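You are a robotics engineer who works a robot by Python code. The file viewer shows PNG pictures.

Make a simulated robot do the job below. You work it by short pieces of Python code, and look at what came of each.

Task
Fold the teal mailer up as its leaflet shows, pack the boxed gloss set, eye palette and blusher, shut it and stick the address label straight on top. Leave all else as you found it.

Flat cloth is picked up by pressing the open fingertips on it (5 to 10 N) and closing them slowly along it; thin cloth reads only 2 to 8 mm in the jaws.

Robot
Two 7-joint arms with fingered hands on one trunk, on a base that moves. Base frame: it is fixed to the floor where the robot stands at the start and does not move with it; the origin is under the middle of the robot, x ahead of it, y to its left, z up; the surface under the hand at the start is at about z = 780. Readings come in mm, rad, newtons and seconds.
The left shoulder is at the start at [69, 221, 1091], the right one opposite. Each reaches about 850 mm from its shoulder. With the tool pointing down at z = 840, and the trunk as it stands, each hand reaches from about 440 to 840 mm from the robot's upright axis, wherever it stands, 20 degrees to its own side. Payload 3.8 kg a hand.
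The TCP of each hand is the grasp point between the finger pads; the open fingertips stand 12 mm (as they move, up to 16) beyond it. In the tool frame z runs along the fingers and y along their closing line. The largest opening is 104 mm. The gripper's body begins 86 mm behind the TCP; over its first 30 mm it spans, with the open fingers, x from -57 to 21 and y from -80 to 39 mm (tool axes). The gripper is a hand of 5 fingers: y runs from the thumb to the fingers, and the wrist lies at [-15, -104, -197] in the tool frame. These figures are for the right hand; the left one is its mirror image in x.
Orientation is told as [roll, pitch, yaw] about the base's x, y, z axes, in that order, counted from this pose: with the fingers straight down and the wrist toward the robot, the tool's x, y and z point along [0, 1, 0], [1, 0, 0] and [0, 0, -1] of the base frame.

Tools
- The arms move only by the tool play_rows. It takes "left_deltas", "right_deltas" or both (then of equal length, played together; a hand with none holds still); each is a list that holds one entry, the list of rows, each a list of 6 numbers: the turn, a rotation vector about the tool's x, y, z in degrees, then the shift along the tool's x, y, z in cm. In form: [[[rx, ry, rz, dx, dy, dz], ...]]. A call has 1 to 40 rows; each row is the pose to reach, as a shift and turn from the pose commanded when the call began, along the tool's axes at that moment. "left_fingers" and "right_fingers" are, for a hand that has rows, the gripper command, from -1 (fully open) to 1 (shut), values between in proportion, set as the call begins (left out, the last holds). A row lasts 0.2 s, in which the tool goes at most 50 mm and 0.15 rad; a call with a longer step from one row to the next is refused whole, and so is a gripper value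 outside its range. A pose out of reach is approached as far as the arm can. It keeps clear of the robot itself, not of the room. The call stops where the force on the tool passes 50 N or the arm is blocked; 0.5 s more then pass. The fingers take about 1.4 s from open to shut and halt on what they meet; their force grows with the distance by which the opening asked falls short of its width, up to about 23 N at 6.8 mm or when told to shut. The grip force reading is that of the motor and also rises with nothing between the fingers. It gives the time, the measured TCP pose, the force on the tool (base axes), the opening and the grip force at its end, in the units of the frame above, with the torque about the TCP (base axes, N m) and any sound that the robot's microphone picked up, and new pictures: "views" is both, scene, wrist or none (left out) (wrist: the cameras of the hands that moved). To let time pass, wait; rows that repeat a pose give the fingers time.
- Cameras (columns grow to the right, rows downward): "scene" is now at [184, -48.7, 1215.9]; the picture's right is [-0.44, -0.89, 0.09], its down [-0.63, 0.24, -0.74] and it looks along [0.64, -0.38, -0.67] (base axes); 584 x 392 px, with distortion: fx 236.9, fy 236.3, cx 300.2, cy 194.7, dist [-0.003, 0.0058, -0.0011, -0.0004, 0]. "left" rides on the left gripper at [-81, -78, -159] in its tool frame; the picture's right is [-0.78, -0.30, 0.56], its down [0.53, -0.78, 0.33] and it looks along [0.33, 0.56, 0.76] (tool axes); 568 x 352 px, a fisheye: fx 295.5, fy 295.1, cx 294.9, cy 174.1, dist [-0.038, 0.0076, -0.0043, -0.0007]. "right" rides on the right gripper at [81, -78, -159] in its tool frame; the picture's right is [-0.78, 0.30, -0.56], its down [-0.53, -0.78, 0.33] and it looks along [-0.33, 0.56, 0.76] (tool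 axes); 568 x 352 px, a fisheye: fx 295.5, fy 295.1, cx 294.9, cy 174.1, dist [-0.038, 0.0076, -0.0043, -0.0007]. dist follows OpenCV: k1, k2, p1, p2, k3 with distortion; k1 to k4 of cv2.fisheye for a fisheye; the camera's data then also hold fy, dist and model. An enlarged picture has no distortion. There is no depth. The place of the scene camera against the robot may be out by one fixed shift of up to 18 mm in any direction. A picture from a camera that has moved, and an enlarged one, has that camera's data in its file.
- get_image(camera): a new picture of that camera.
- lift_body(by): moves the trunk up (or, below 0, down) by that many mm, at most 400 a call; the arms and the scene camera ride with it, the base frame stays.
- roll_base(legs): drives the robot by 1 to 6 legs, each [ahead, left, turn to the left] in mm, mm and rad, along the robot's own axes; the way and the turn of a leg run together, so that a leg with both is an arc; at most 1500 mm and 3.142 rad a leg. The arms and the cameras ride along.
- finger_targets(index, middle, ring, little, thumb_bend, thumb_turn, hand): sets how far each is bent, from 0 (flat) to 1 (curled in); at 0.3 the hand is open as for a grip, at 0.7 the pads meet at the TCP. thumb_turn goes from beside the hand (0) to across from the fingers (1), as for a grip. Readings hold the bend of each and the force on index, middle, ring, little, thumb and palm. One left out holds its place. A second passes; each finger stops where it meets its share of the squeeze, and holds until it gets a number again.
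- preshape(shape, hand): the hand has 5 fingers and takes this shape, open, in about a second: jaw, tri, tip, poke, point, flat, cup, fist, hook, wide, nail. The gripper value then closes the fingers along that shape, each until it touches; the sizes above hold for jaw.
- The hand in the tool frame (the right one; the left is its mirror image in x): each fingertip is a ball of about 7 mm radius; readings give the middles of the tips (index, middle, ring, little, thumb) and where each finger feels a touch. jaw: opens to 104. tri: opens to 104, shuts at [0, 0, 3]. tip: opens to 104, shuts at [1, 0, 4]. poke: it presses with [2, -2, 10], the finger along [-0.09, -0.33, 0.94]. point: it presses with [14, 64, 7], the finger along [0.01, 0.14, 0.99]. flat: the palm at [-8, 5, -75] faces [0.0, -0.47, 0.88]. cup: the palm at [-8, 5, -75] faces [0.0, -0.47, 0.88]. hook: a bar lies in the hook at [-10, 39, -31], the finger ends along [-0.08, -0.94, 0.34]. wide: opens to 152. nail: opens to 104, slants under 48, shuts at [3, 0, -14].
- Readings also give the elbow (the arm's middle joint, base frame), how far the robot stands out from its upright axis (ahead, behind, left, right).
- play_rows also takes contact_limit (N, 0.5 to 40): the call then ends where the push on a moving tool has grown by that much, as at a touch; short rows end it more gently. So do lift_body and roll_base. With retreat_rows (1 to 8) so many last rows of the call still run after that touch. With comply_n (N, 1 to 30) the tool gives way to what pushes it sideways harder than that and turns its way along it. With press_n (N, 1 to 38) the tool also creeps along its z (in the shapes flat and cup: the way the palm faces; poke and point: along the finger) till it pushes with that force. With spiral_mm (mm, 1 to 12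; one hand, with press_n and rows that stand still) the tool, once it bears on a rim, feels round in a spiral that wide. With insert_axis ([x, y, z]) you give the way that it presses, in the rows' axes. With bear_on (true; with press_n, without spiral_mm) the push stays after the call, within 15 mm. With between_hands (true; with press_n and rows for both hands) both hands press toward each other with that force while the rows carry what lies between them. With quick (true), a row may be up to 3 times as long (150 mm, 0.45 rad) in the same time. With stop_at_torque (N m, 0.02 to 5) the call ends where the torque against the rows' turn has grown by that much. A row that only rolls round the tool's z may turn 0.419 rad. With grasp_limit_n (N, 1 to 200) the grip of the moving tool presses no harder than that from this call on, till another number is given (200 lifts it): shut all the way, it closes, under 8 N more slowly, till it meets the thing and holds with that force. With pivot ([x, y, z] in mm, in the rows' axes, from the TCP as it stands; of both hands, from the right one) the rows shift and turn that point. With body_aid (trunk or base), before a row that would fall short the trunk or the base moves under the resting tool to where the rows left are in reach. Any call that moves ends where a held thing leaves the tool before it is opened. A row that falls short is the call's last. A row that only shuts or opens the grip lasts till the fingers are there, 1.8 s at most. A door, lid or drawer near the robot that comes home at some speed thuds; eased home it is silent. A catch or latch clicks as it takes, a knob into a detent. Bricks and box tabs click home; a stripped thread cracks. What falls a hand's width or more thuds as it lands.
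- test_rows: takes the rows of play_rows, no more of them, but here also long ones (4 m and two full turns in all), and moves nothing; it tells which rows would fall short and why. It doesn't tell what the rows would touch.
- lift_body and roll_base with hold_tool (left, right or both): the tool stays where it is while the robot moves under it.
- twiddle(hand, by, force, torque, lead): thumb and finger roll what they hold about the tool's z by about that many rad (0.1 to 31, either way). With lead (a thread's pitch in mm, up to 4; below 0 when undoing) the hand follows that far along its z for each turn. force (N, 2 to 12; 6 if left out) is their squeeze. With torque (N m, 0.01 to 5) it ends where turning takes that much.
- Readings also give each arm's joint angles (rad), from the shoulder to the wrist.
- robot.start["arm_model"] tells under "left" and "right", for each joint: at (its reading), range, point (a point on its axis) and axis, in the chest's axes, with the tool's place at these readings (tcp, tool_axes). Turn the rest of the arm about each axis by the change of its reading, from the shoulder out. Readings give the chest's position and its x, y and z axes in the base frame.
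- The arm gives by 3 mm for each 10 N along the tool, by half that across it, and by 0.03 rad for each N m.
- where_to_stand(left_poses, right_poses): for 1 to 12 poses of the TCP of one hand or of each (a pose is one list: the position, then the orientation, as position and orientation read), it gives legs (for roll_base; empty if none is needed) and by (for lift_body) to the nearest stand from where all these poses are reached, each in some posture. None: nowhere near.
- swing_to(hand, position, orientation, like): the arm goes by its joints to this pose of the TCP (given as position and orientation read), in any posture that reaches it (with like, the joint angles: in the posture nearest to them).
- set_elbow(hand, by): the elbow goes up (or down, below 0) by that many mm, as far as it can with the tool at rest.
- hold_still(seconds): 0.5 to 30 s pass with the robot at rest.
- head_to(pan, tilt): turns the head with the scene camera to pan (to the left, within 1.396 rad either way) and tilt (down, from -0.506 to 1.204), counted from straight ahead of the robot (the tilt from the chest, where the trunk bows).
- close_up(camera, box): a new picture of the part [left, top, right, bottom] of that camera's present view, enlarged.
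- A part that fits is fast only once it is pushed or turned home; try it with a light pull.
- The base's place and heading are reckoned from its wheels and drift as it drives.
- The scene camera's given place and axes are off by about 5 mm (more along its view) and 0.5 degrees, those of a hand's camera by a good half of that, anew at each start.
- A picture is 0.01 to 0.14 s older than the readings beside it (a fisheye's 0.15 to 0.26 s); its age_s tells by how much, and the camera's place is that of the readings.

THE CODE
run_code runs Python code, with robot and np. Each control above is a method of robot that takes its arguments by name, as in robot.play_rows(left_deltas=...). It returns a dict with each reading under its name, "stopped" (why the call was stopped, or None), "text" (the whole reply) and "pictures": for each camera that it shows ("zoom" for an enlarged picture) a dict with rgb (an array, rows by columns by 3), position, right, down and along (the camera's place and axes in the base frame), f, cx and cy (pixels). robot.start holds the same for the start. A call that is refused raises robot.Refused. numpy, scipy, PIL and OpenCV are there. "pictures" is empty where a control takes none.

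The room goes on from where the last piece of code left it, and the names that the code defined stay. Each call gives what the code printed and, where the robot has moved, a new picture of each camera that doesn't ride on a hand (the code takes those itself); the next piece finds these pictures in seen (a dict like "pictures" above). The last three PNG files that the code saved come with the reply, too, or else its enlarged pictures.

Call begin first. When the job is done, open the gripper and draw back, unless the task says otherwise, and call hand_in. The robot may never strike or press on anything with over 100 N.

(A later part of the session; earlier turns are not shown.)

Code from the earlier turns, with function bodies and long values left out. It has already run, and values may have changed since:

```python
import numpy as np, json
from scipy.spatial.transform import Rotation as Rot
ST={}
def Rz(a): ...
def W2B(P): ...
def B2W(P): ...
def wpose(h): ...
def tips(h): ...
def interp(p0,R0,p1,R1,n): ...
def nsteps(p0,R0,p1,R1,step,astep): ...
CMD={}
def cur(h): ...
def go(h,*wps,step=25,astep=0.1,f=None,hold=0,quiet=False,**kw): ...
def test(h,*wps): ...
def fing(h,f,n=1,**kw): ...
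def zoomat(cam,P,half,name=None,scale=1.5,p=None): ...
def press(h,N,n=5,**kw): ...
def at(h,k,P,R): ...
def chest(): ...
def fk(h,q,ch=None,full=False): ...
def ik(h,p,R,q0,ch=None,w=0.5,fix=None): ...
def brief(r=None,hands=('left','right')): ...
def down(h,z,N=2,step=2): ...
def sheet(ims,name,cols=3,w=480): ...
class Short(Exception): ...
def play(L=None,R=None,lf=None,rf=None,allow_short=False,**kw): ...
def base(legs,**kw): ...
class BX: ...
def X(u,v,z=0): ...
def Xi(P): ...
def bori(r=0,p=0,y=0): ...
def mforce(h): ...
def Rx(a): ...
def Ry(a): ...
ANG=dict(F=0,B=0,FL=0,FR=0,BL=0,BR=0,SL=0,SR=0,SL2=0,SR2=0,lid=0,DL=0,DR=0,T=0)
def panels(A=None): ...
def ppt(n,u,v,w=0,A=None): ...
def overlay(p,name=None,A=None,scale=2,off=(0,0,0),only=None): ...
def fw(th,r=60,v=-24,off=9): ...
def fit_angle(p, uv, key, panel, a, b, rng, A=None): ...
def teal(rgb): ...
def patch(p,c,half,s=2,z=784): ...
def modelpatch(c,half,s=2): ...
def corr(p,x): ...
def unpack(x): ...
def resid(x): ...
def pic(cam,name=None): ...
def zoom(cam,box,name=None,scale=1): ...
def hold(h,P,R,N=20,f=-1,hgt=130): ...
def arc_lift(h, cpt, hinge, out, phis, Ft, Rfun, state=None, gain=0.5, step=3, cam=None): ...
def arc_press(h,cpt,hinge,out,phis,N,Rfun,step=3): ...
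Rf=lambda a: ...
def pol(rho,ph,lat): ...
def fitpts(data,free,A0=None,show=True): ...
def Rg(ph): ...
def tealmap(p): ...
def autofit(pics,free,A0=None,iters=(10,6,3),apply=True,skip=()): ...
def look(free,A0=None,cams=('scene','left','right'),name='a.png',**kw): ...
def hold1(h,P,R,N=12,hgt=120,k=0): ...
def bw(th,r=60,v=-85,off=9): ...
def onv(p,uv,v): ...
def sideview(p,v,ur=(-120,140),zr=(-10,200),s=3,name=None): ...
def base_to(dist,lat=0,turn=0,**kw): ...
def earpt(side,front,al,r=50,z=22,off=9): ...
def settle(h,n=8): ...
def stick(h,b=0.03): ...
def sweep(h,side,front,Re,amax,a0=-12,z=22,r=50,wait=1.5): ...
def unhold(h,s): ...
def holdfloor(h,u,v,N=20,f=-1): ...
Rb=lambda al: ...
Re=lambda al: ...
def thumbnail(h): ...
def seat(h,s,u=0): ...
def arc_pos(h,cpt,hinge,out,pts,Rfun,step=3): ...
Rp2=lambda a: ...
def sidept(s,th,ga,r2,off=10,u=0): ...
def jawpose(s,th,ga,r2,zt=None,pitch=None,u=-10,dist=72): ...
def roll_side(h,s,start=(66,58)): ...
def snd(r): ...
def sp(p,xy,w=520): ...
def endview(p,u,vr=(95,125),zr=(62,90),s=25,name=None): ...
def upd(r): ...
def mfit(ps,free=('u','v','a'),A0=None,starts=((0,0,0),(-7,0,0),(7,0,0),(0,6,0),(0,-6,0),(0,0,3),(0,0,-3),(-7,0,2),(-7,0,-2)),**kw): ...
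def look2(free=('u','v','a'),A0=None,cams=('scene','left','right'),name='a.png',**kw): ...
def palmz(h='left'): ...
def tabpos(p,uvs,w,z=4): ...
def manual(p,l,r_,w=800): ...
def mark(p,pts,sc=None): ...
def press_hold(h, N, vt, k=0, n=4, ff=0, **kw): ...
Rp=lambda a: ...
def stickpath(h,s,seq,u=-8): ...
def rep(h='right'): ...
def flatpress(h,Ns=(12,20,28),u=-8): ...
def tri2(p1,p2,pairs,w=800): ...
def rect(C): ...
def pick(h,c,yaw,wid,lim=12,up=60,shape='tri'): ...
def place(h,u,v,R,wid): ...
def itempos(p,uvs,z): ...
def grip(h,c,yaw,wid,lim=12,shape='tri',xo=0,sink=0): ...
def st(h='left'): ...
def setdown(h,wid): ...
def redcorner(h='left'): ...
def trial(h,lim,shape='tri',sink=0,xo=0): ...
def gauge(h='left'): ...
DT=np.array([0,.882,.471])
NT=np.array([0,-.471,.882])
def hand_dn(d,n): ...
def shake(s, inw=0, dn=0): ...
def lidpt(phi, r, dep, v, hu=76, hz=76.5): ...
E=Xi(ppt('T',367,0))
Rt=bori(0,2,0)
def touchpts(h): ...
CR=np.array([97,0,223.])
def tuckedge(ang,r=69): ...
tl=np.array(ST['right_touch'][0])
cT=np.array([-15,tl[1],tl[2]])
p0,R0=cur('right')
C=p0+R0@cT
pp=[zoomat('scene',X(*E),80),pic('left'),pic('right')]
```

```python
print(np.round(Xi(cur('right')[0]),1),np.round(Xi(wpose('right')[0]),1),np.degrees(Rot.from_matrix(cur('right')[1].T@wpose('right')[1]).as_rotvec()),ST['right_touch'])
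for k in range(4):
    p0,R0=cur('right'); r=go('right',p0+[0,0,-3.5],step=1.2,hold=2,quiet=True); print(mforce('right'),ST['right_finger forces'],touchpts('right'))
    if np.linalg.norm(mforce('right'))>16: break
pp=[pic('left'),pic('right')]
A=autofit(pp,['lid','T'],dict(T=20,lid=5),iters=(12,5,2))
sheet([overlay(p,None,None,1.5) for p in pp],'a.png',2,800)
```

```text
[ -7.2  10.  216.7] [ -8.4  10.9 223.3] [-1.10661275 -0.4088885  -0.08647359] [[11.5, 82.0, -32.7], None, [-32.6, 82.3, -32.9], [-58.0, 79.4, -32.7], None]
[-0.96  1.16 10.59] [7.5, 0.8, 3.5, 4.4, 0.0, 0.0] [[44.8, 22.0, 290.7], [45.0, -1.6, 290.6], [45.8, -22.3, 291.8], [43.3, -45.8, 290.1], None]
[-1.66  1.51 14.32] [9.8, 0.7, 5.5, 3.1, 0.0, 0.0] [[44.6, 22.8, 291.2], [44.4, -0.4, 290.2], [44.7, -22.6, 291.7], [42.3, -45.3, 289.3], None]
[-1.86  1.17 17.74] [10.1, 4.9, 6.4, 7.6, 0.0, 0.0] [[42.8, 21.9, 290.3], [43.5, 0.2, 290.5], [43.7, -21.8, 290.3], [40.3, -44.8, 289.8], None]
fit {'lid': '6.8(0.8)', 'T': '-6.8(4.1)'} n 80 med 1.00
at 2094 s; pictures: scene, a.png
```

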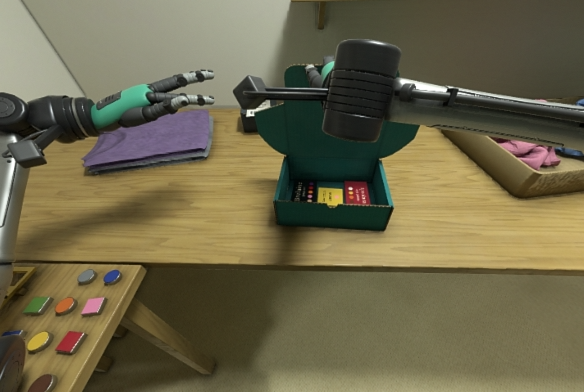

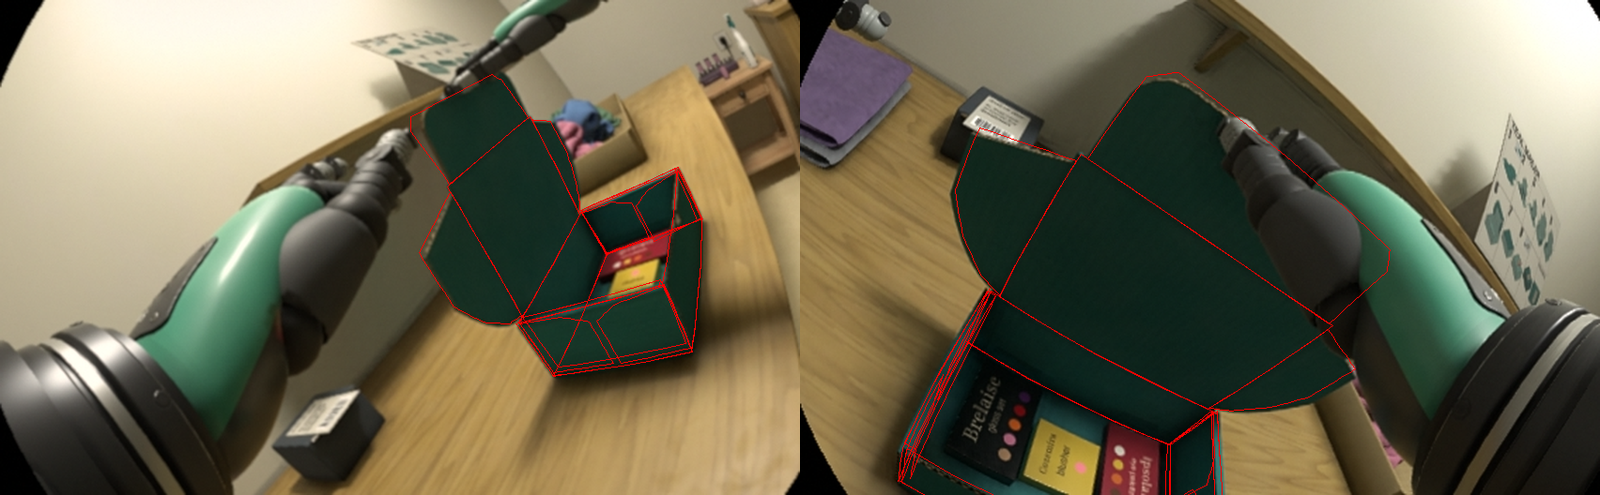

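```python
p0,R0=cur('right'); r=go('right',p0+[0,0,8],step=1.5,hold=2,quiet=True); print(mforce('right'),touchpts('right'))
upd(robot.preshape(shape='flat',hand='left')); settle('left')
RLp=bori(0,-28,-42)
go('left',at('left',2,X(-20,130,205),RLp),at('left',2,X(35,62,205),RLp),step=15,hold=1,contact_limit=3)
print(np.round(Xi(tips('left'))))
r=go('left',at('left',2,X(62,62,205),RLp),step=1.5,contact_limit=1.5)
print(np.round(Xi(tips('left'))),touchpts('left'),mforce('right'))
pp=[pic('scene'),pic('left'),pic('right')]
sheet([overlay(p,None,dict(T=6,lid=7),1.5) for p in pp[1:]],'a.png',2,800)
```

```text
[-0.96  1.05 11.81] [[43.2, 20.7, 292.0], None, [43.0, -22.3, 291.4], None, None]
t=2109 stop=
 left p=[-91.1 213.7 921.4] o=[  0.2 -28.2 -47.4] F=[-0.6  0.4 -0.1] open=0.1 ff=[0.0, 0.1, 0.0, 0.0, 0.1, 0.0]
 EXTRA: the left forearm leant on something, up to 25 N
[[  2.  31. 203.]
 [ 26.  42. 208.]
 [ 34.  63. 208.]
 [ 29.  95. 207.]
 [-50.  40. 209.]]
t=2112 stop=stopped in row 15 (left hand): the force on the tool changed by as much as was asked; the commanded pose now l
 left p=[-71.4 210.2 919.9] o=[  0.3 -28.4 -47.5] F=[-0.6  0.   1.1] open=0.1 ff=[0.1, 0.0, 1.3, 0.0, 0.0, 0.1]
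[[ 22.  29. 202.]
 [ 45.  40. 207.]
 [ 52.  60. 207.]
 [ 48.  93. 205.]
 [-30.  39. 207.]] [None, None, [60.4, 58.8, 207.6], None, None] [0.41 0.41 5.6 ]
at 2112 s; pictures: scene, a.png
```

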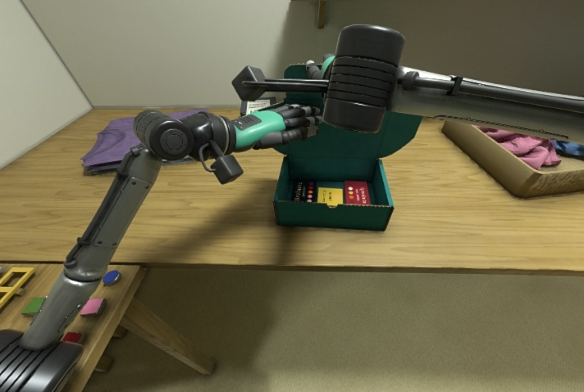

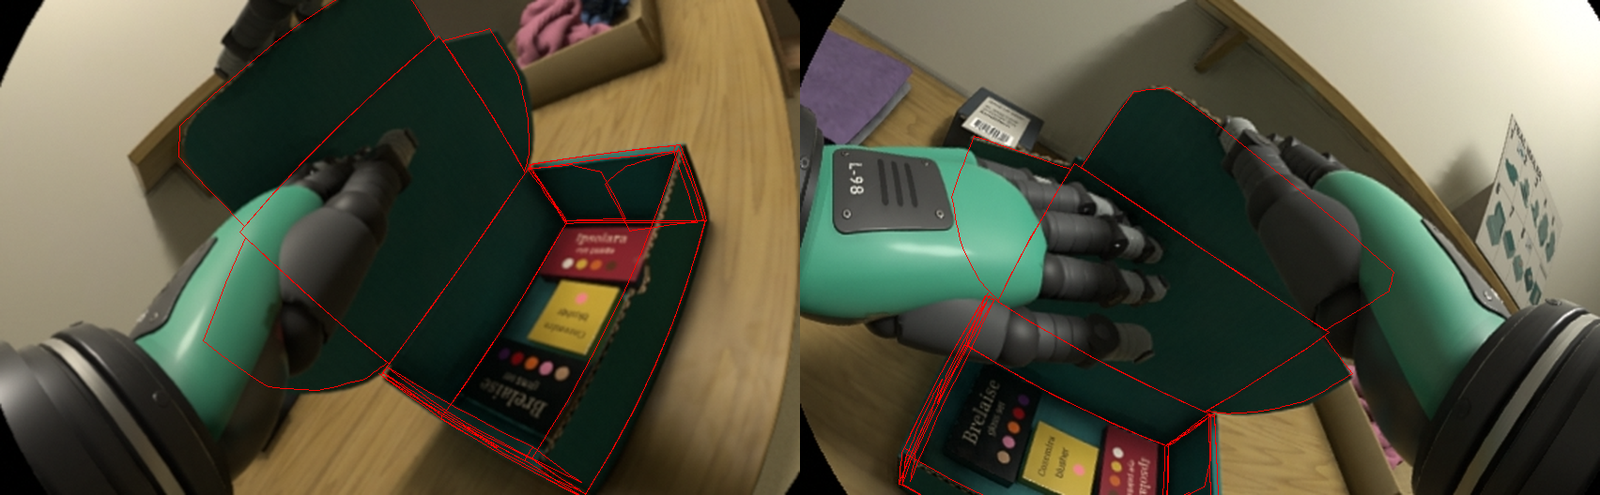

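```python
print(ST['left_elbow'],np.round(B2W(ST['left_elbow'])),ST['left_joint angles']); print(ST['text'][-600:])
p,R=wpose('left'); print('wrist',np.round(p+R@[15,-104,-197]))
z0=zoom('scene',[0,230,200,392],'b.png')
r=upd(robot.set_elbow(hand='left',by=150)); print(r['text'][:300]); print(np.round(B2W(ST['left_elbow'])),ST['left_joint angles'],touchpts('left'),mforce('right'))
z1=zoom('scene',[0,230,200,392])
sheet([z0,z1],'a.png',2,800)
```

```text
[382.5, 357.5, 857.2] [-412.  512.  857.] [0.757, 0.522, -0.321, 1.988, 0.937, -1.096, -0.124]
[1.843, 0.464, -1.449, 1.911, 0.487, -1.522, 1.426]
right_elbow: [274.8, -324.9, 1083.6]
left joints allow a turn about the tool's z of: [3.142, -1.571]
trunk travel left (down, up): [-156.0, 301.0]
robot x, y, heading: [52.4, 95.2, -0.332]
stands out: [698.0, 356.0, 433.0, 383.0]
chest position: [86.3, 84.1, 1078.2]
chest axes: [[0.919, -0.3177, -0.2333], [0.3267, 0.9451, 0.0], [0.2205, -0.0762, 0.9724]]
head pan, tilt: [0.099, 0.55]
stopped in row 15 (left hand): the force on the tool changed by as much as was asked; the commanded pose now lies on the row's line, as far along as the tool got
wrist [-186.  356. 1044.]
clock: 2114.0
left_position: [638.2, -19.2, 920.5]
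left_orientation: [0.003, -0.493, -1.078]
left_wrist_force: [-1.7, -0.1, -0.8]
left_ft_torque: [0.01, -0.04, -0.07]
left_opening: 0.1
left_gripper_force: 0.1
left_shape: flat
left_bend: [0.01, 0.0, 0.0, 0.0, 0.7, 0.0]
left_finger forces: [0.1, 0.1, 
[-392.  613. 1003.] [1.358, 1.023, -1.129, 1.984, 1.127, -0.59, 0.274] [None, None, [61.5, 59.9, 209.8], None, None] [ 0.27 -1.07  3.9 ]
at 2114 s; pictures: scene, b.png, a.png
```

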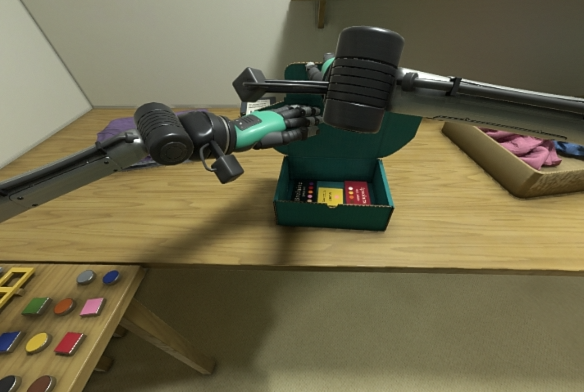

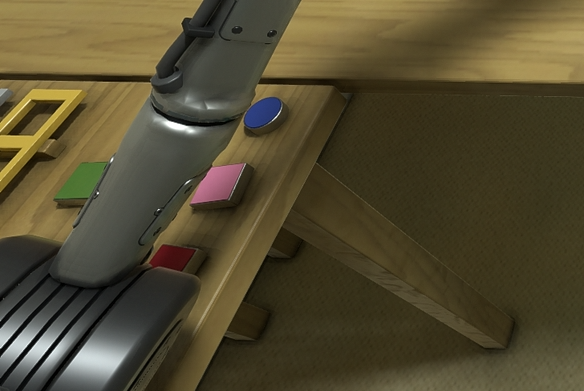

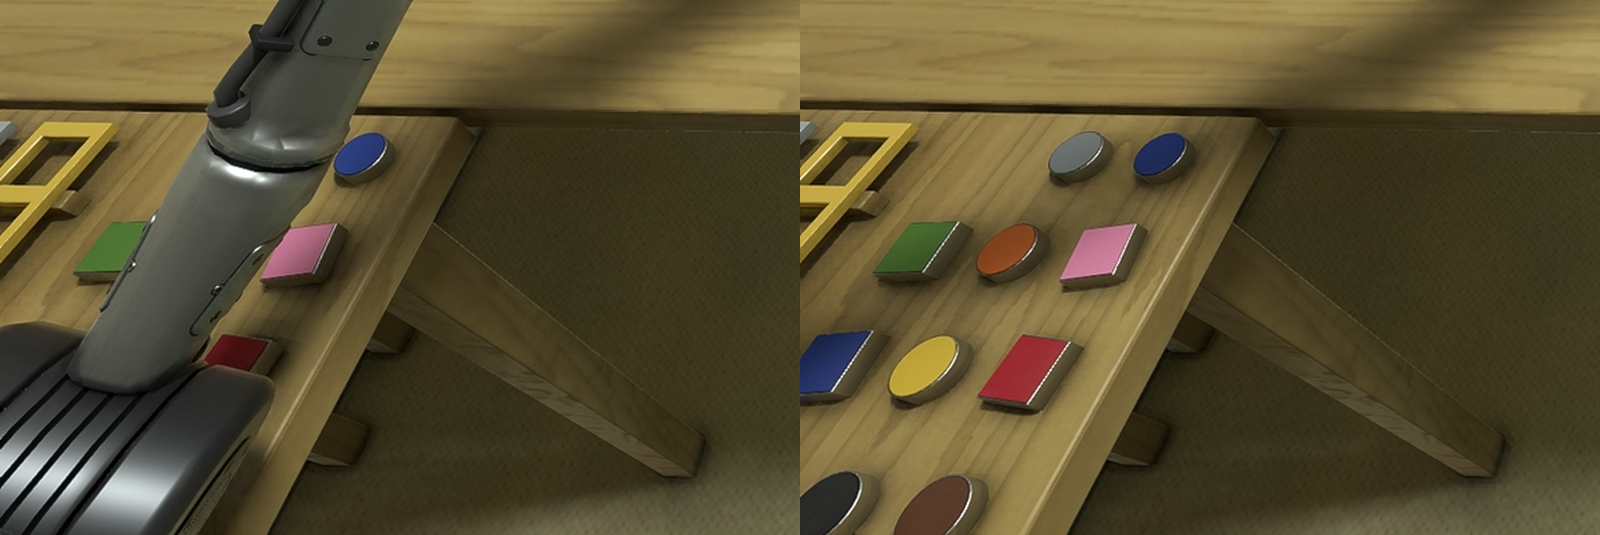

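```python
upd(robot.head_to(pan=0.1,tilt=0.8)); s1=pic('scene')
upd(robot.head_to(pan=0.9,tilt=0.95)); s2=pic('scene')
z=zoom('scene',[130,60,430,330])
sheet([s1,z],'a.png',2,800)
upd(robot.head_to(pan=0.1,tilt=0.55))
import glob,os
print(sorted(glob.glob('*.png'),key=os.path.getmtime)[:30])
```

```text
['c.png', 'b.png', 'a.png']
at 2118 s; pictures: scene, a.png
```

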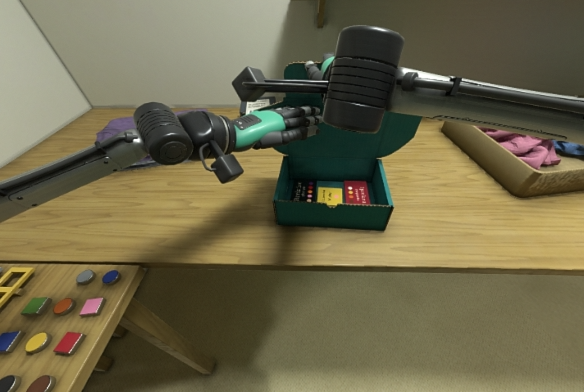

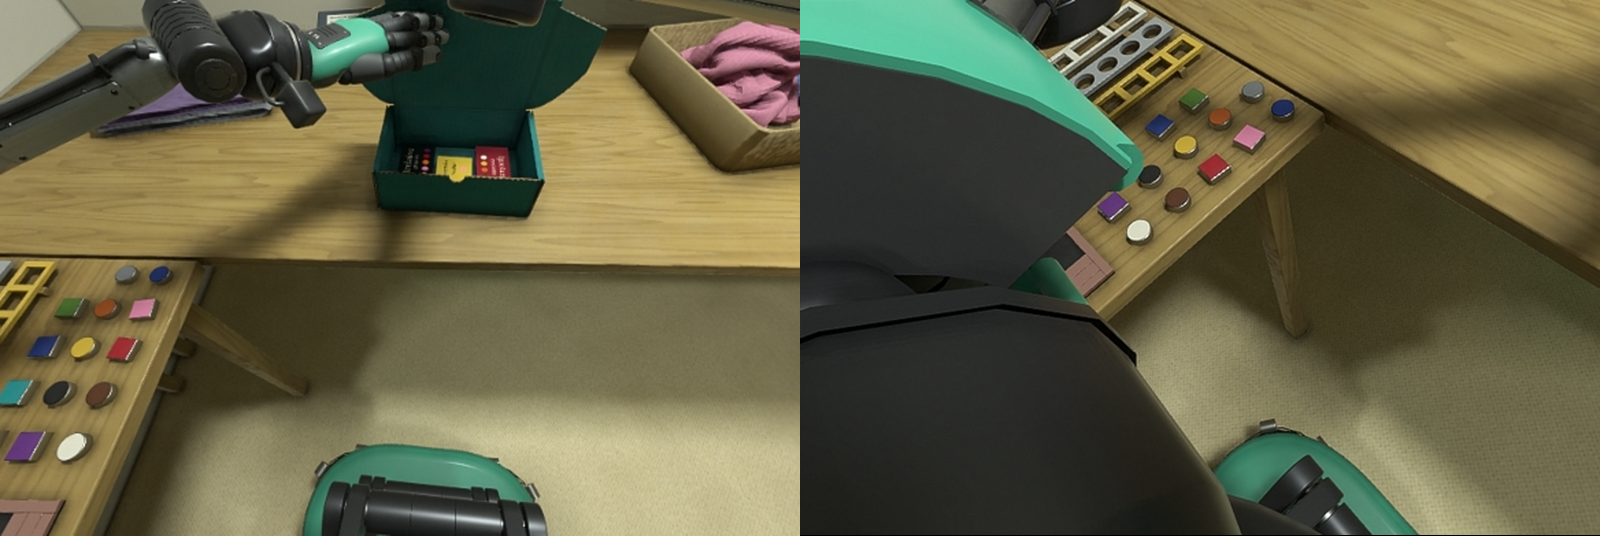

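```python
_upd1=upd
LEANT=[(2109,'left forearm 25 N')]
def upd(r):
    out=_upd1(r)
    t=r.get('text','')
    for l in t.split('\n'):
        if 'leant' in l or 'struck' in l or 'bump' in l: print('!!!',l); LEANT.append((r.get('clock'),l))
    for h in ('left','right'):
        if h+'_elbow' in r and r[h+'_elbow'][2]<900: print('! low elbow',h,np.round(B2W(r[h+'_elbow'])))
    return out
CMD.pop('left',None)
def both(L,R,step=2,astep=0.05,hold=2,**kw):
    pl,Rl=cur('left'); pr,Rr=cur('right')
    if not isinstance(L,tuple): L=(np.array(L,float),Rl)
    if not isinstance(R,tuple): R=(np.array(R,float),Rr)
    n=max(nsteps(pl,Rl,*L,step,astep),nsteps(pr,Rr,*R,step,astep))
    a=interp(pl,Rl,*L,n); b=interp(pr,Rr,*R,n)
    r=play(L=a+[a[-1]]*hold,R=b+[b[-1]]*hold,**kw)
    if r['stopped']: brief(r)
    return r
def dX(u,v,z): return Rz(BX.a)@np.array([u,v,z],float)
def bf(h): return np.round(Rz(-BX.a)@mforce(h),1)
for du,dz in ((6,-4),(8,-6),(8,-7)):
    both(cur('left')[0]+dX(du,0,0),cur('right')[0]+[0,0,dz],step=1.5)
    print(bf('left'),bf('right'),touchpts('left'),touchpts('right'))
pp=[pic('left'),pic('right')]
sheet([overlay(p,None,dict(T=42,lid=-4),1.5) for p in pp],'a.png',2,800)
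```

```text
[-2.7 -0.  -0.3] [ 0.4 -0.3  9.1] [None, None, [66.8, 61.5, 214.8], None, None] [[47.8, 21.9, 290.9], None, [47.4, -21.0, 291.3], None, None]
[-2.  -0.2  0.7] [0.1 0.2 9.9] [None, None, [74.7, 62.3, 206.8], None, None] [[47.5, 23.4, 288.5], [46.8, -0.0, 287.9], [47.8, -21.0, 287.4], None, None]
[ 0.  -0.5 -0.2] [-1.3  0.5  9. ] [None, None, [84.0, 61.9, 206.7], None, None] [[48.2, 22.1, 280.4], None, [48.4, -21.7, 279.7], None, None]
at 2124 s; pictures: scene, a.png
```

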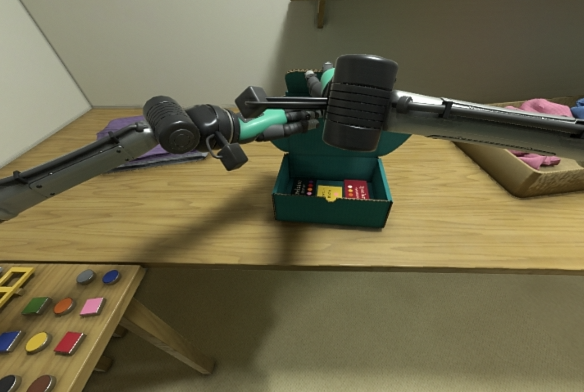

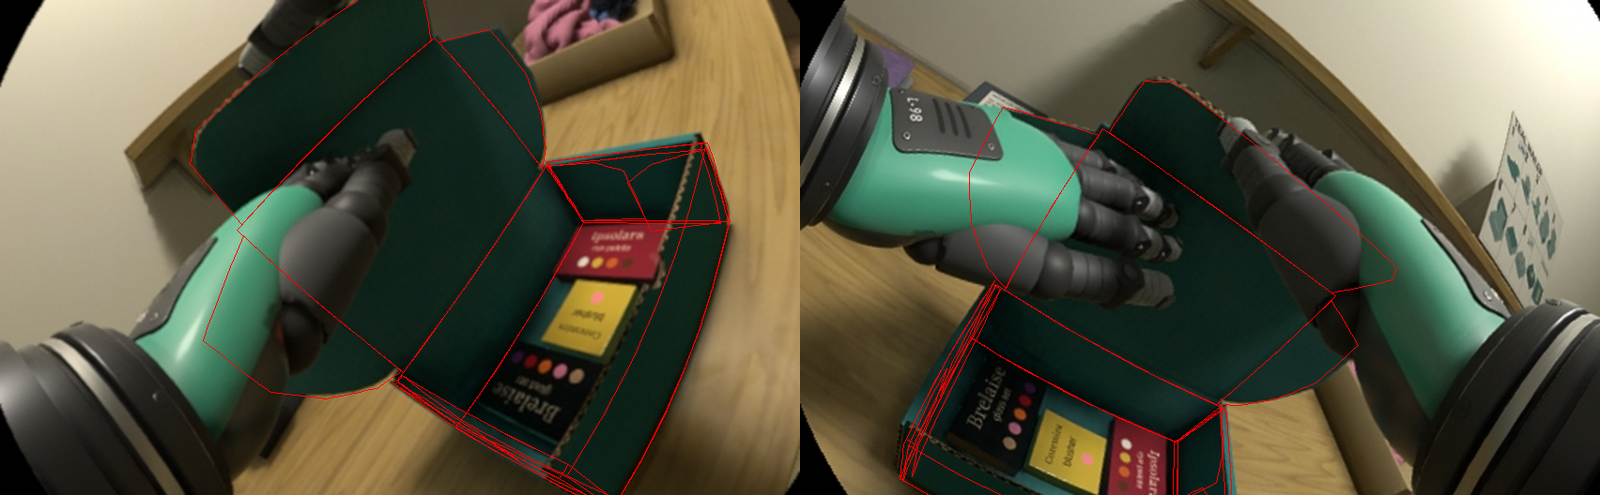

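```python
p0,R0=cur('right'); go('right',p0+dX(-7,0,-3),step=1.5,hold=2,quiet=True); print(bf('right'),touchpts('right'))
p0,R0=cur('left'); go('left',p0+dX(-30,20,0),p0+dX(-75,130,10),step=10,quiet=True); print(np.round(B2W(ST['left_elbow'])))
cT=np.array([-15,82.,-32.7])
def edgego(u,z,pit):
    R=bori(0,pit,0); r=go('right',(X(u,-5,z)-R@cT,R),step=2,astep=0.03,hold=2,quiet=True); print(u,z,bf('right'),ST['right_finger forces'],touchpts('right'))
p0,R0=cur('right'); print(np.round(Xi(p0+R0@cT),1))
edgego(26,255,-32)
pp=[pic('scene'),pic('left'),pic('right')]
sheet([overlay(p,None,dict(T=60,lid=-3),1.5) for p in pp[1:]],'a.png',2,800)
```

```text
[-1.4  0.1  6.7] [[39.4, 21.7, 272.8], None, [38.1, -22.4, 272.5], None, None]
[-499.  676. 1057.]
[ 36.5  -5.1 278.4]
26 255 [-1.   0.1  3.8] [1.8, 0.0, 1.3, 0.2, 0.0, 0.0] [[28.2, 21.2, 249.9], None, [27.7, -22.5, 249.5], None, None]
at 2134 s; pictures: scene, a.png
```

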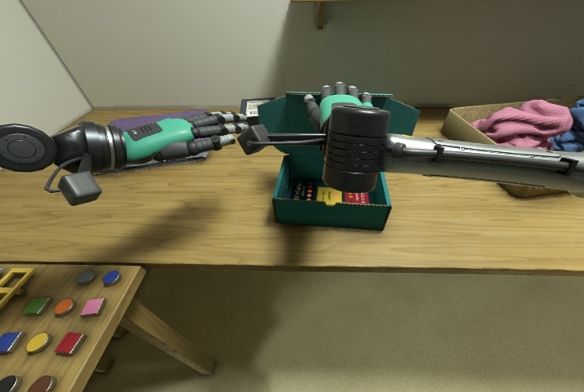

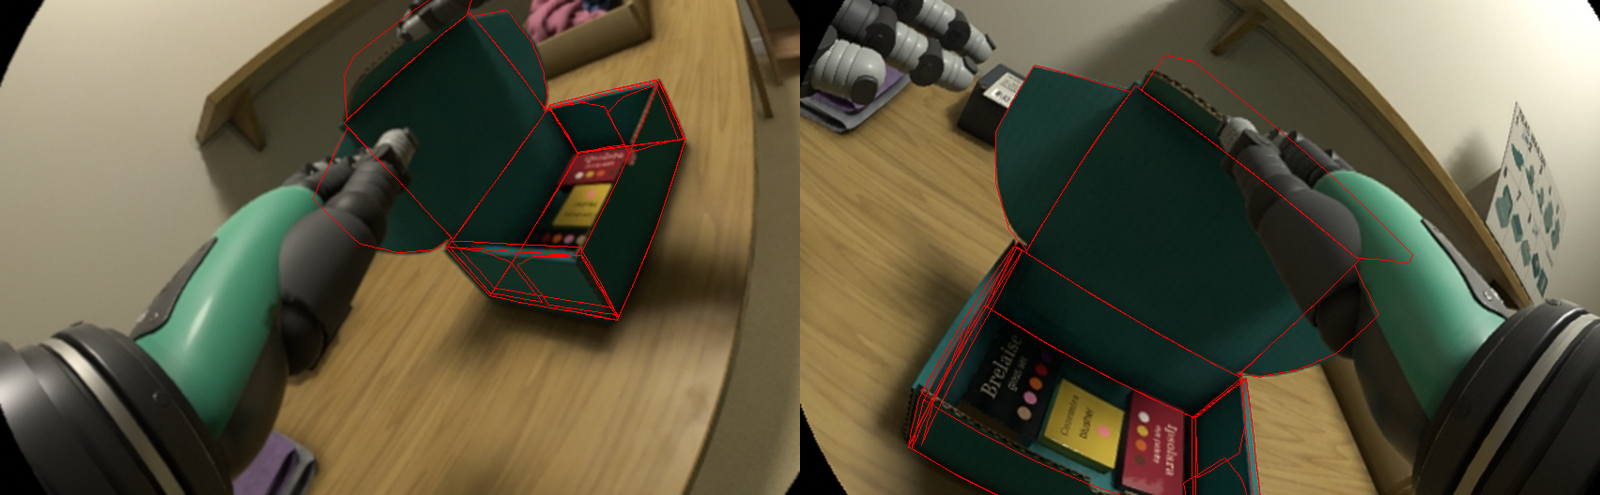

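```python
def tuckang(u,z): 
    d2=(u-76)**2+(z-77.5)**2; return np.degrees(np.arccos((d2-147**2-69**2)/(2*147*69)))
edgego(15,236,-38)
edgego(9,220,-44)
for t in touchpts('right'):
    if t: print(tuckang(t[0],t[2]))
pp=[pic('scene'),pic('left'),pic('right')]
sheet([overlay(p,None,dict(T=98,lid=0),1.5) for p in pp[1:]],'a.png',2,800)
```

```text
15 236 [-0.7  0.7  2.9] [1.5, 0.0, 0.3, 1.0, 0.0, 0.0] [[33.5, 20.4, 227.0], None, None, [12.7, -46.2, 225.6], None]
9 220 [-0.8  0.   4. ] [0.6, 2.6, 0.0, 0.0, 0.0, 0.0] [[29.7, 21.0, 210.3], [39.7, -0.9, 215.4], None, None, None]
108.95816856739395
107.30992010640362
at 2141 s; pictures: scene, a.png
```

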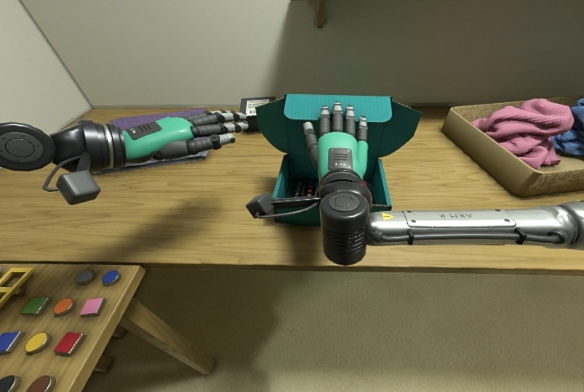

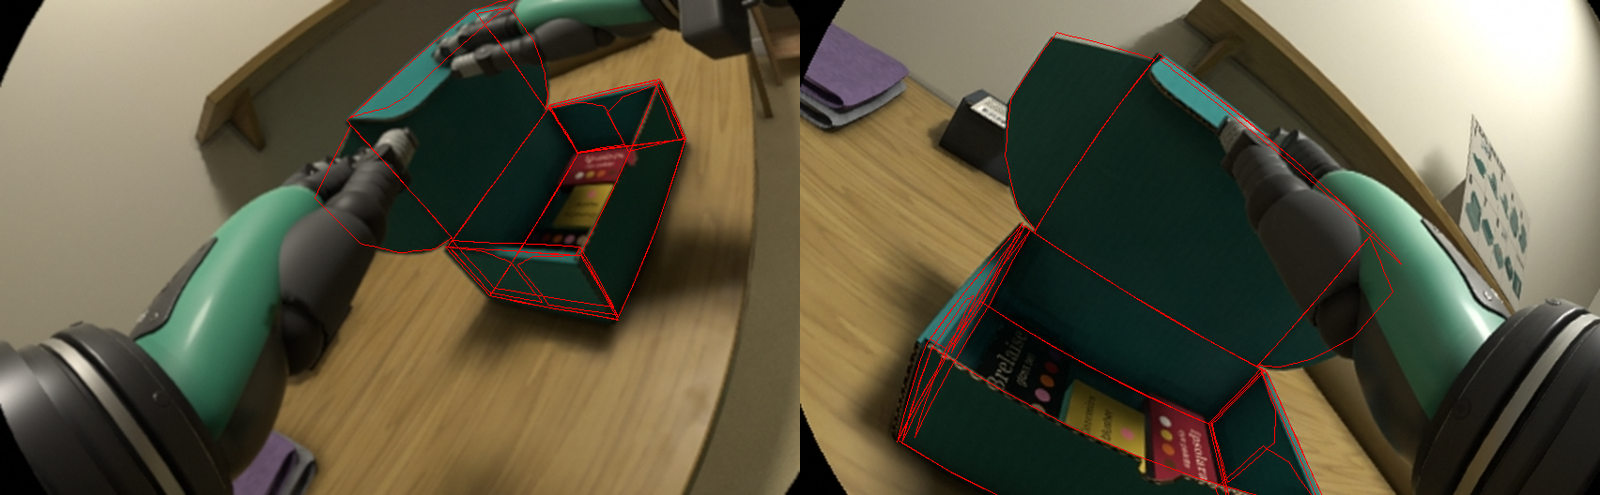

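```python
A=autofit(pp[1:],['lid','T'],dict(T=105,lid=0),iters=(6,3,2))
edgego(14,245,-36); edgego(20,285,-30)
go('right',(X(-90,-280,220),bori(0,-35,50)),step=20,quiet=True)
ps=look(['v','a','lid','T','DL','DR'],dict(T=72,lid=-6),iters=(10,5,2))
print(np.round(Xi(ppt('lid',298,0)),1),np.round(Xi(ppt('T',367,0)),1),np.round(Xi(ppt('DL',245,168.5)),1),np.round(Xi(ppt('DR',245,-168.5)),1))
```

```text
fit {'lid': '-5.1(2.9)', 'T': '97.7(1.5)'} n 101 med 0.37
14 245 [0.1 0.4 0.4] [0.1, 0.1, 0.0, 0.3, 0.0, 0.0] [None, None, None, [13.4, -45.9, 235.5], None]
20 285 [-0.1  0.4  0. ] [0.0, 0.0, 0.1, 0.0, 0.0, 0.0] [None, None, None, [21.2, -45.8, 274.7], None]
fit {'v': '120.4(0.3)', 'a': '-6.1(0.4)', 'lid': '2.8(0.7)', 'T': '59.2(1.3)', 'DL': '-6.1(2.1)', 'DR': '-11.3(1.7)'} n 213 med 0.47
[ 67.6   0.  224.6] [  6.5  -0.  256.6] [ 77.4 168.1 172. ] [  83.2 -167.2  172.4]
at 2153 s; pictures: scene, a.png
```

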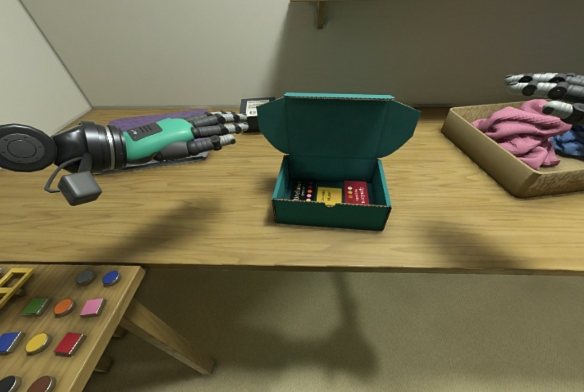

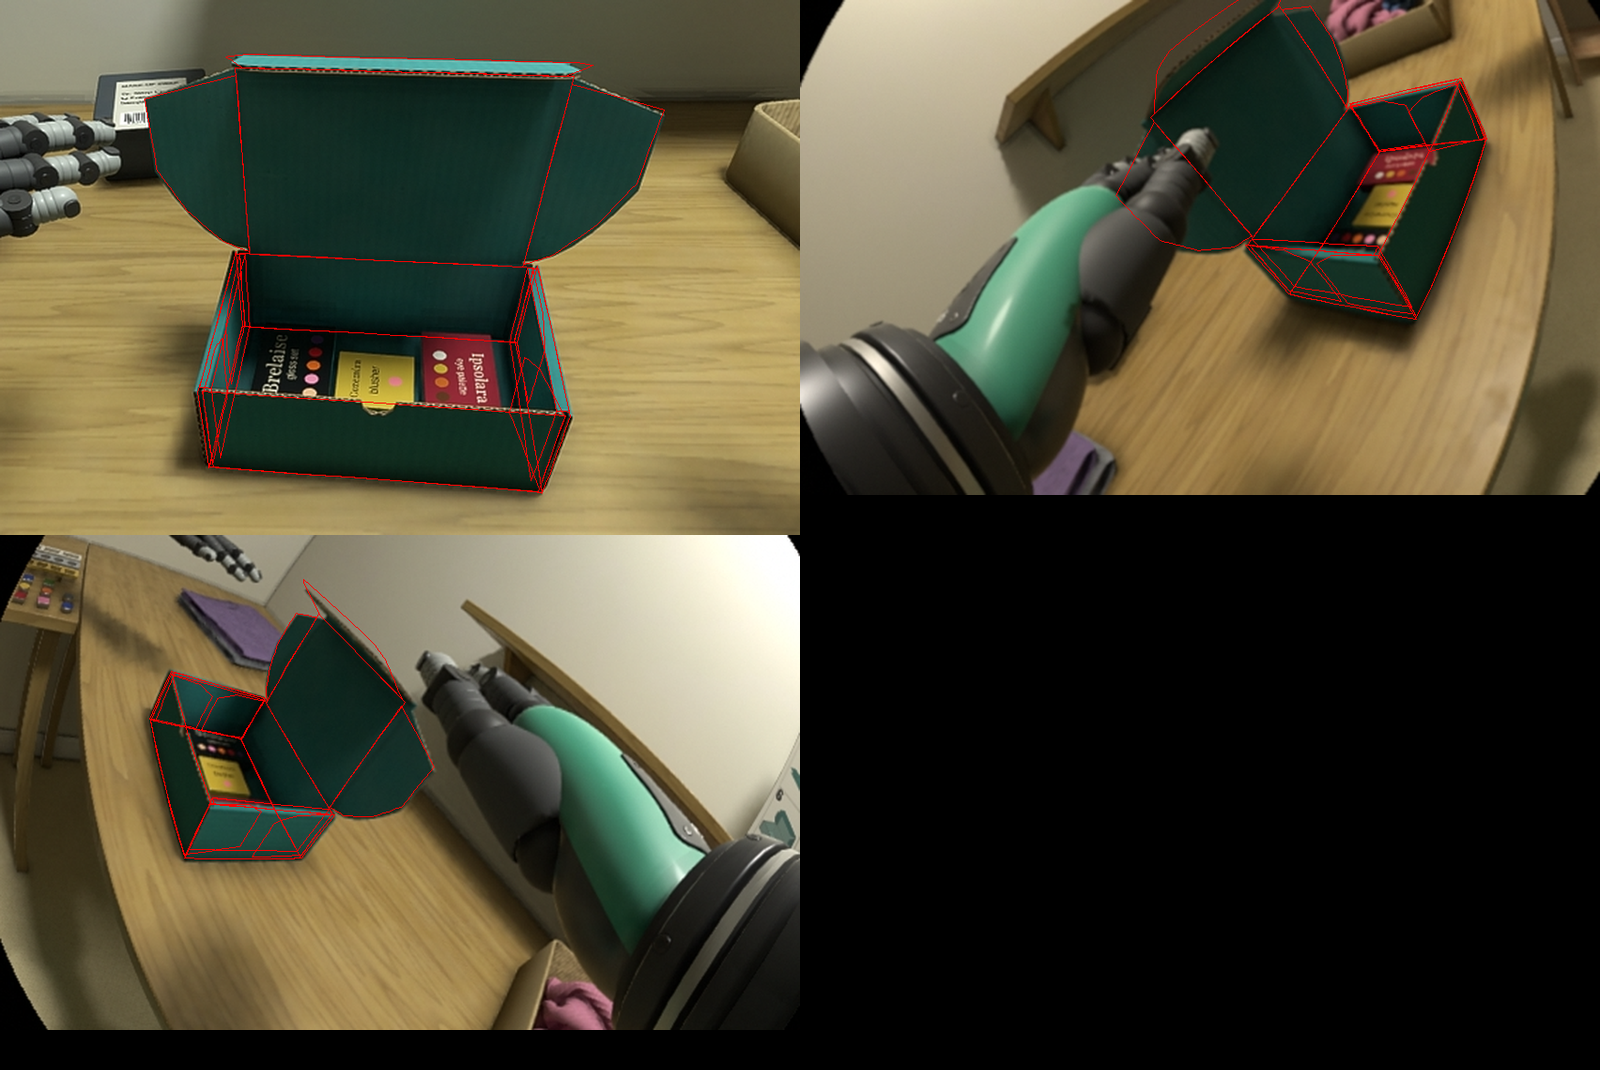

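```python
ANG.update(T=76,lid=-3,DL=0,DR=-2); BX.a=np.radians(-5.6)
A=autofit(ps,['v','a','lid','T','DL','DR'],iters=(3,2,2))
CRs=Xi(ppt('lid',298,0)); print(np.round(CRs,1),np.round(Xi(ppt('T',367,0)),1))
sheet([overlay(p,None,None,1.5) for p in ps],'b.png',2,800)
def topc(h): return 58*DT-60*NT+np.array([-15 if h=='right' else 15,0,0])
RT=bori(0,-24,0)
go('right',(X(-20,-170,300)-RT@topc('right'),bori(0,-28,20)),(X(CRs[0]+2,5,275)-RT@topc('right'),RT),step=20,quiet=True)
go('right',(X(CRs[0]+2,5,236)-RT@topc('right'),RT),step=4,hold=2,quiet=True); print(bf('right'),touchpts('right'))
pp=[pic('left'),pic('right')]
sheet([overlay(p,None,None,1.5) for p in pp],'a.png',2,800)
```

```text
fit {'v': '120.5(0.3)', 'a': '-5.4(0.3)', 'lid': '-5.9(0.4)', 'T': '83.4(0.8)', 'DL': '0.9(1.8)', 'DR': '1.5(2.0)'} n 241 med 0.45
[ 90.   -0.  224.1] [ 22.5   0.  238.7]
[-0.5  0.5  1.4] [None, None, None, None, [17.8, 42.1, 234.1]]
at 2160 s; pictures: scene, b.png, a.png
```

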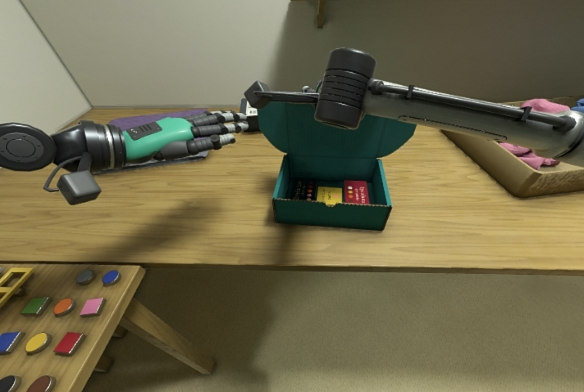

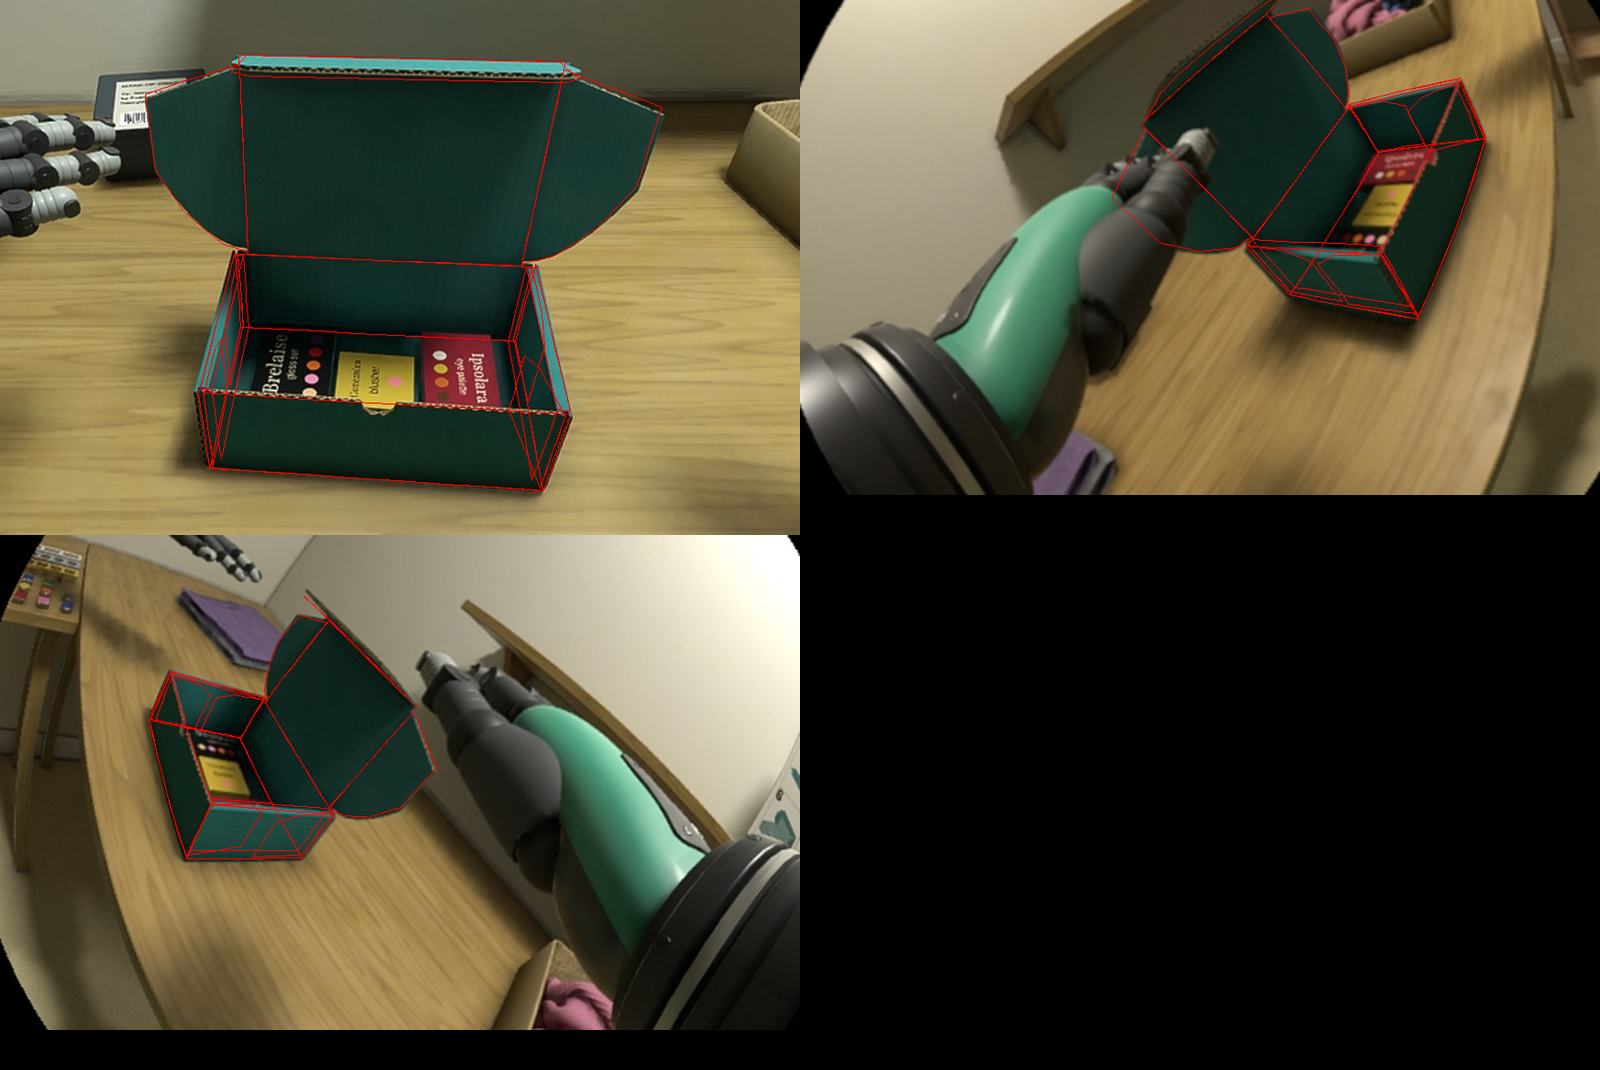

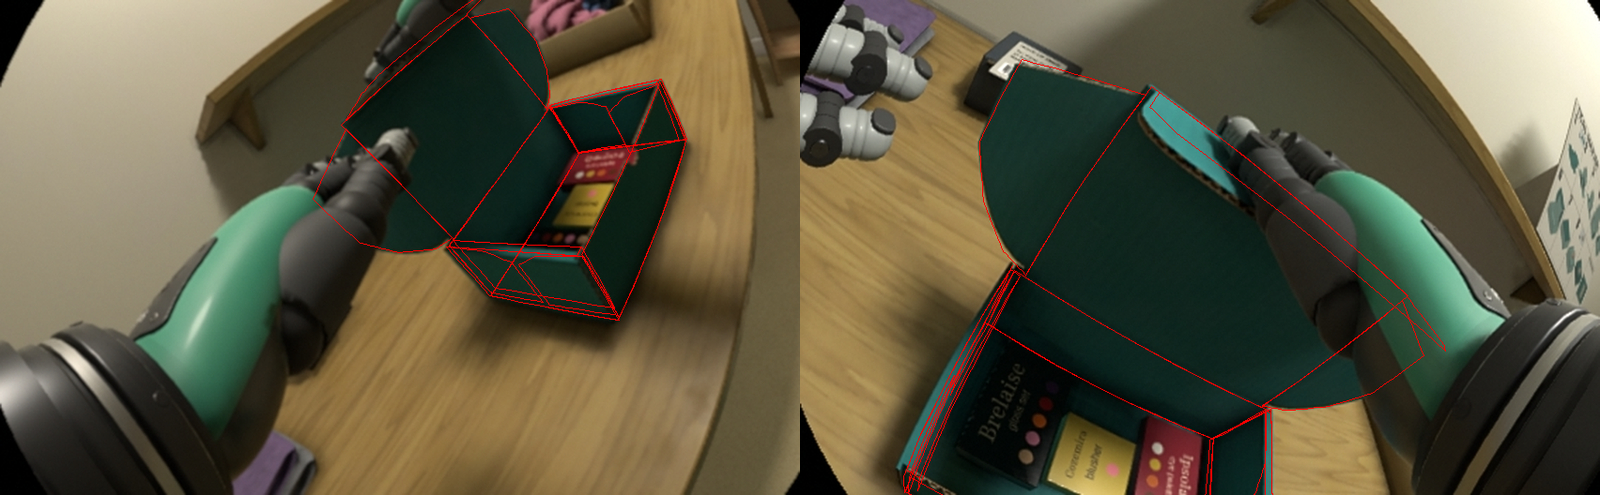

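```python
RT=bori(0,-21,0)
go('right',(X(88,5,234)-RT@topc('right'),RT),step=3,astep=0.03,hold=1,quiet=True)
for z in (228,224,220,216,212,208):
    go('right',(X(88,5,z)-RT@topc('right'),RT),step=1.2,hold=2,quiet=True); print(z,bf('right'),ST['right_finger forces'],touchpts('right'))
    if bf('right')[2]>15: break
pp=[pic('left'),pic('right')]
sheet([overlay(p,None,dict(T=92,lid=-4),1.5) for p in pp],'a.png',2,800)
```

```text
228 [-0.1  0.5  4.3] [0.0, 0.1, 0.1, 0.7, 3.3, 0.0] [None, None, None, [79.4, -35.1, 224.9], [60.7, 60.0, 225.8]]
224 [-0.  -0.8  8.3] [0.0, 0.0, 0.0, 4.1, 4.1, 0.1] [None, None, None, [77.9, -34.6, 226.3], [62.8, 63.0, 226.3]]
220 [-0.5 -0.8  9.6] [0.0, 0.0, 0.0, 3.6, 6.6, 0.1] [None, None, None, [76.9, -36.7, 227.4], [62.9, 64.0, 225.2]]
216 [-0.6 -1.1 12.5] [0.0, 0.0, 0.0, 6.1, 7.0, 0.0] [None, None, None, [75.9, -35.0, 225.9], [63.0, 65.5, 222.4]]
212 [-1.  -0.3 16.9] [0.1, 0.0, 0.0, 8.8, 8.4, 0.1] [None, None, None, [76.7, -35.6, 225.7], [63.2, 66.0, 223.1]]
at 2170 s; pictures: scene, a.png
```

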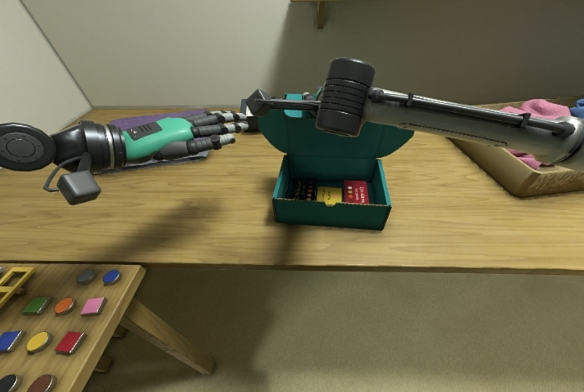

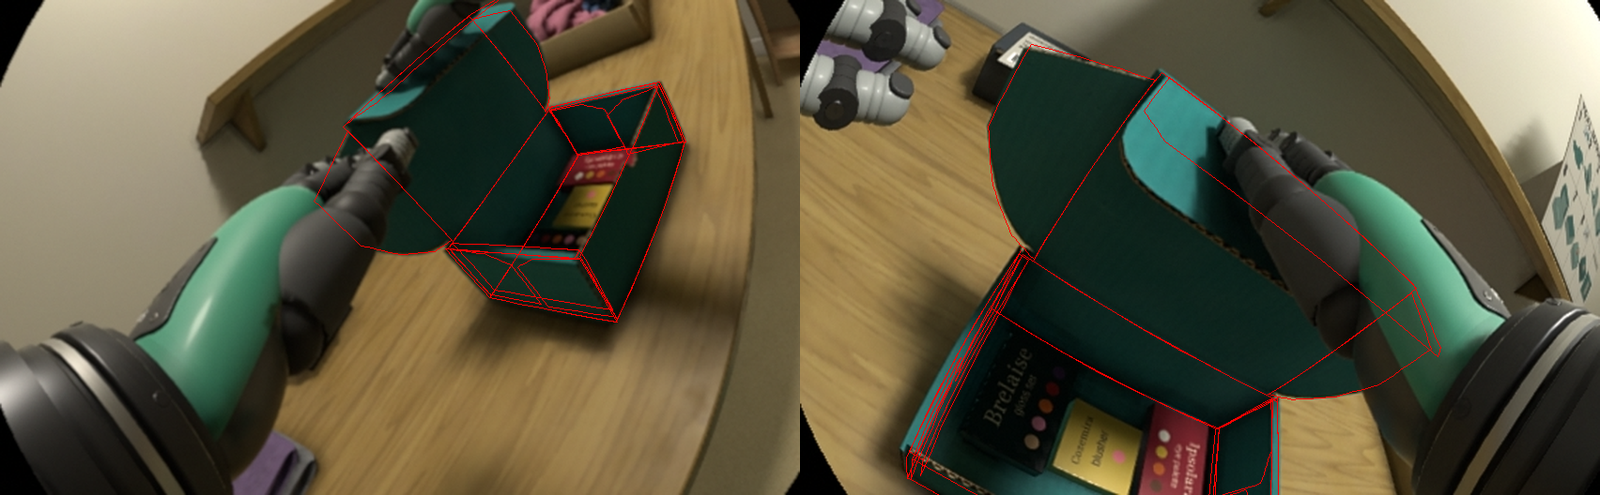

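```python
A=autofit(pp,['lid','T'],dict(T=108,lid=-3),iters=(4,3,2))
sheet([overlay(p,None,None,1.5) for p in pp],'b.png',2,800)
print(np.round(Xi(tips('right')),1),np.degrees(Rot.from_matrix(cur('right')[1].T@wpose('right')[1]).as_rotvec()))
go('right',(X(88,5,236)-RT@topc('right'),RT),step=2,hold=1,quiet=True)
for tb in (0.5,0.3):
    upd(robot.finger_targets(thumb_bend=tb,hand='right')); settle('right'); t=np.array(ST['right_fingertips']); print(tb,t[4],t@DT,t@NT)
```

```text
fit {'lid': '-6.2(0.9)', 'T': '94.1(1.4)'} n 78 med 0.73
[[103.7  31.1 223. ]
 [115.4   9.4 222.3]
 [106.  -13.2 223. ]
 [ 83.2 -36.1 227.7]
 [ 59.4  58.9 229.2]] [-0.77202302  0.25955113 -0.37093355]
0.5 [100.8  -3.4 -77.4] [ 72.5442  84.0249  74.4144  48.741  -39.4542] [-67.0776 -67.6542 -67.3962 -67.2885 -66.6654]
0.3 [108.  -28.2 -80.3] [ 72.5442  84.0249  74.4144  48.741  -62.6937] [-67.0776 -67.6542 -67.3962 -67.2885 -57.5424]
at 2179 s; pictures: scene, b.png
```

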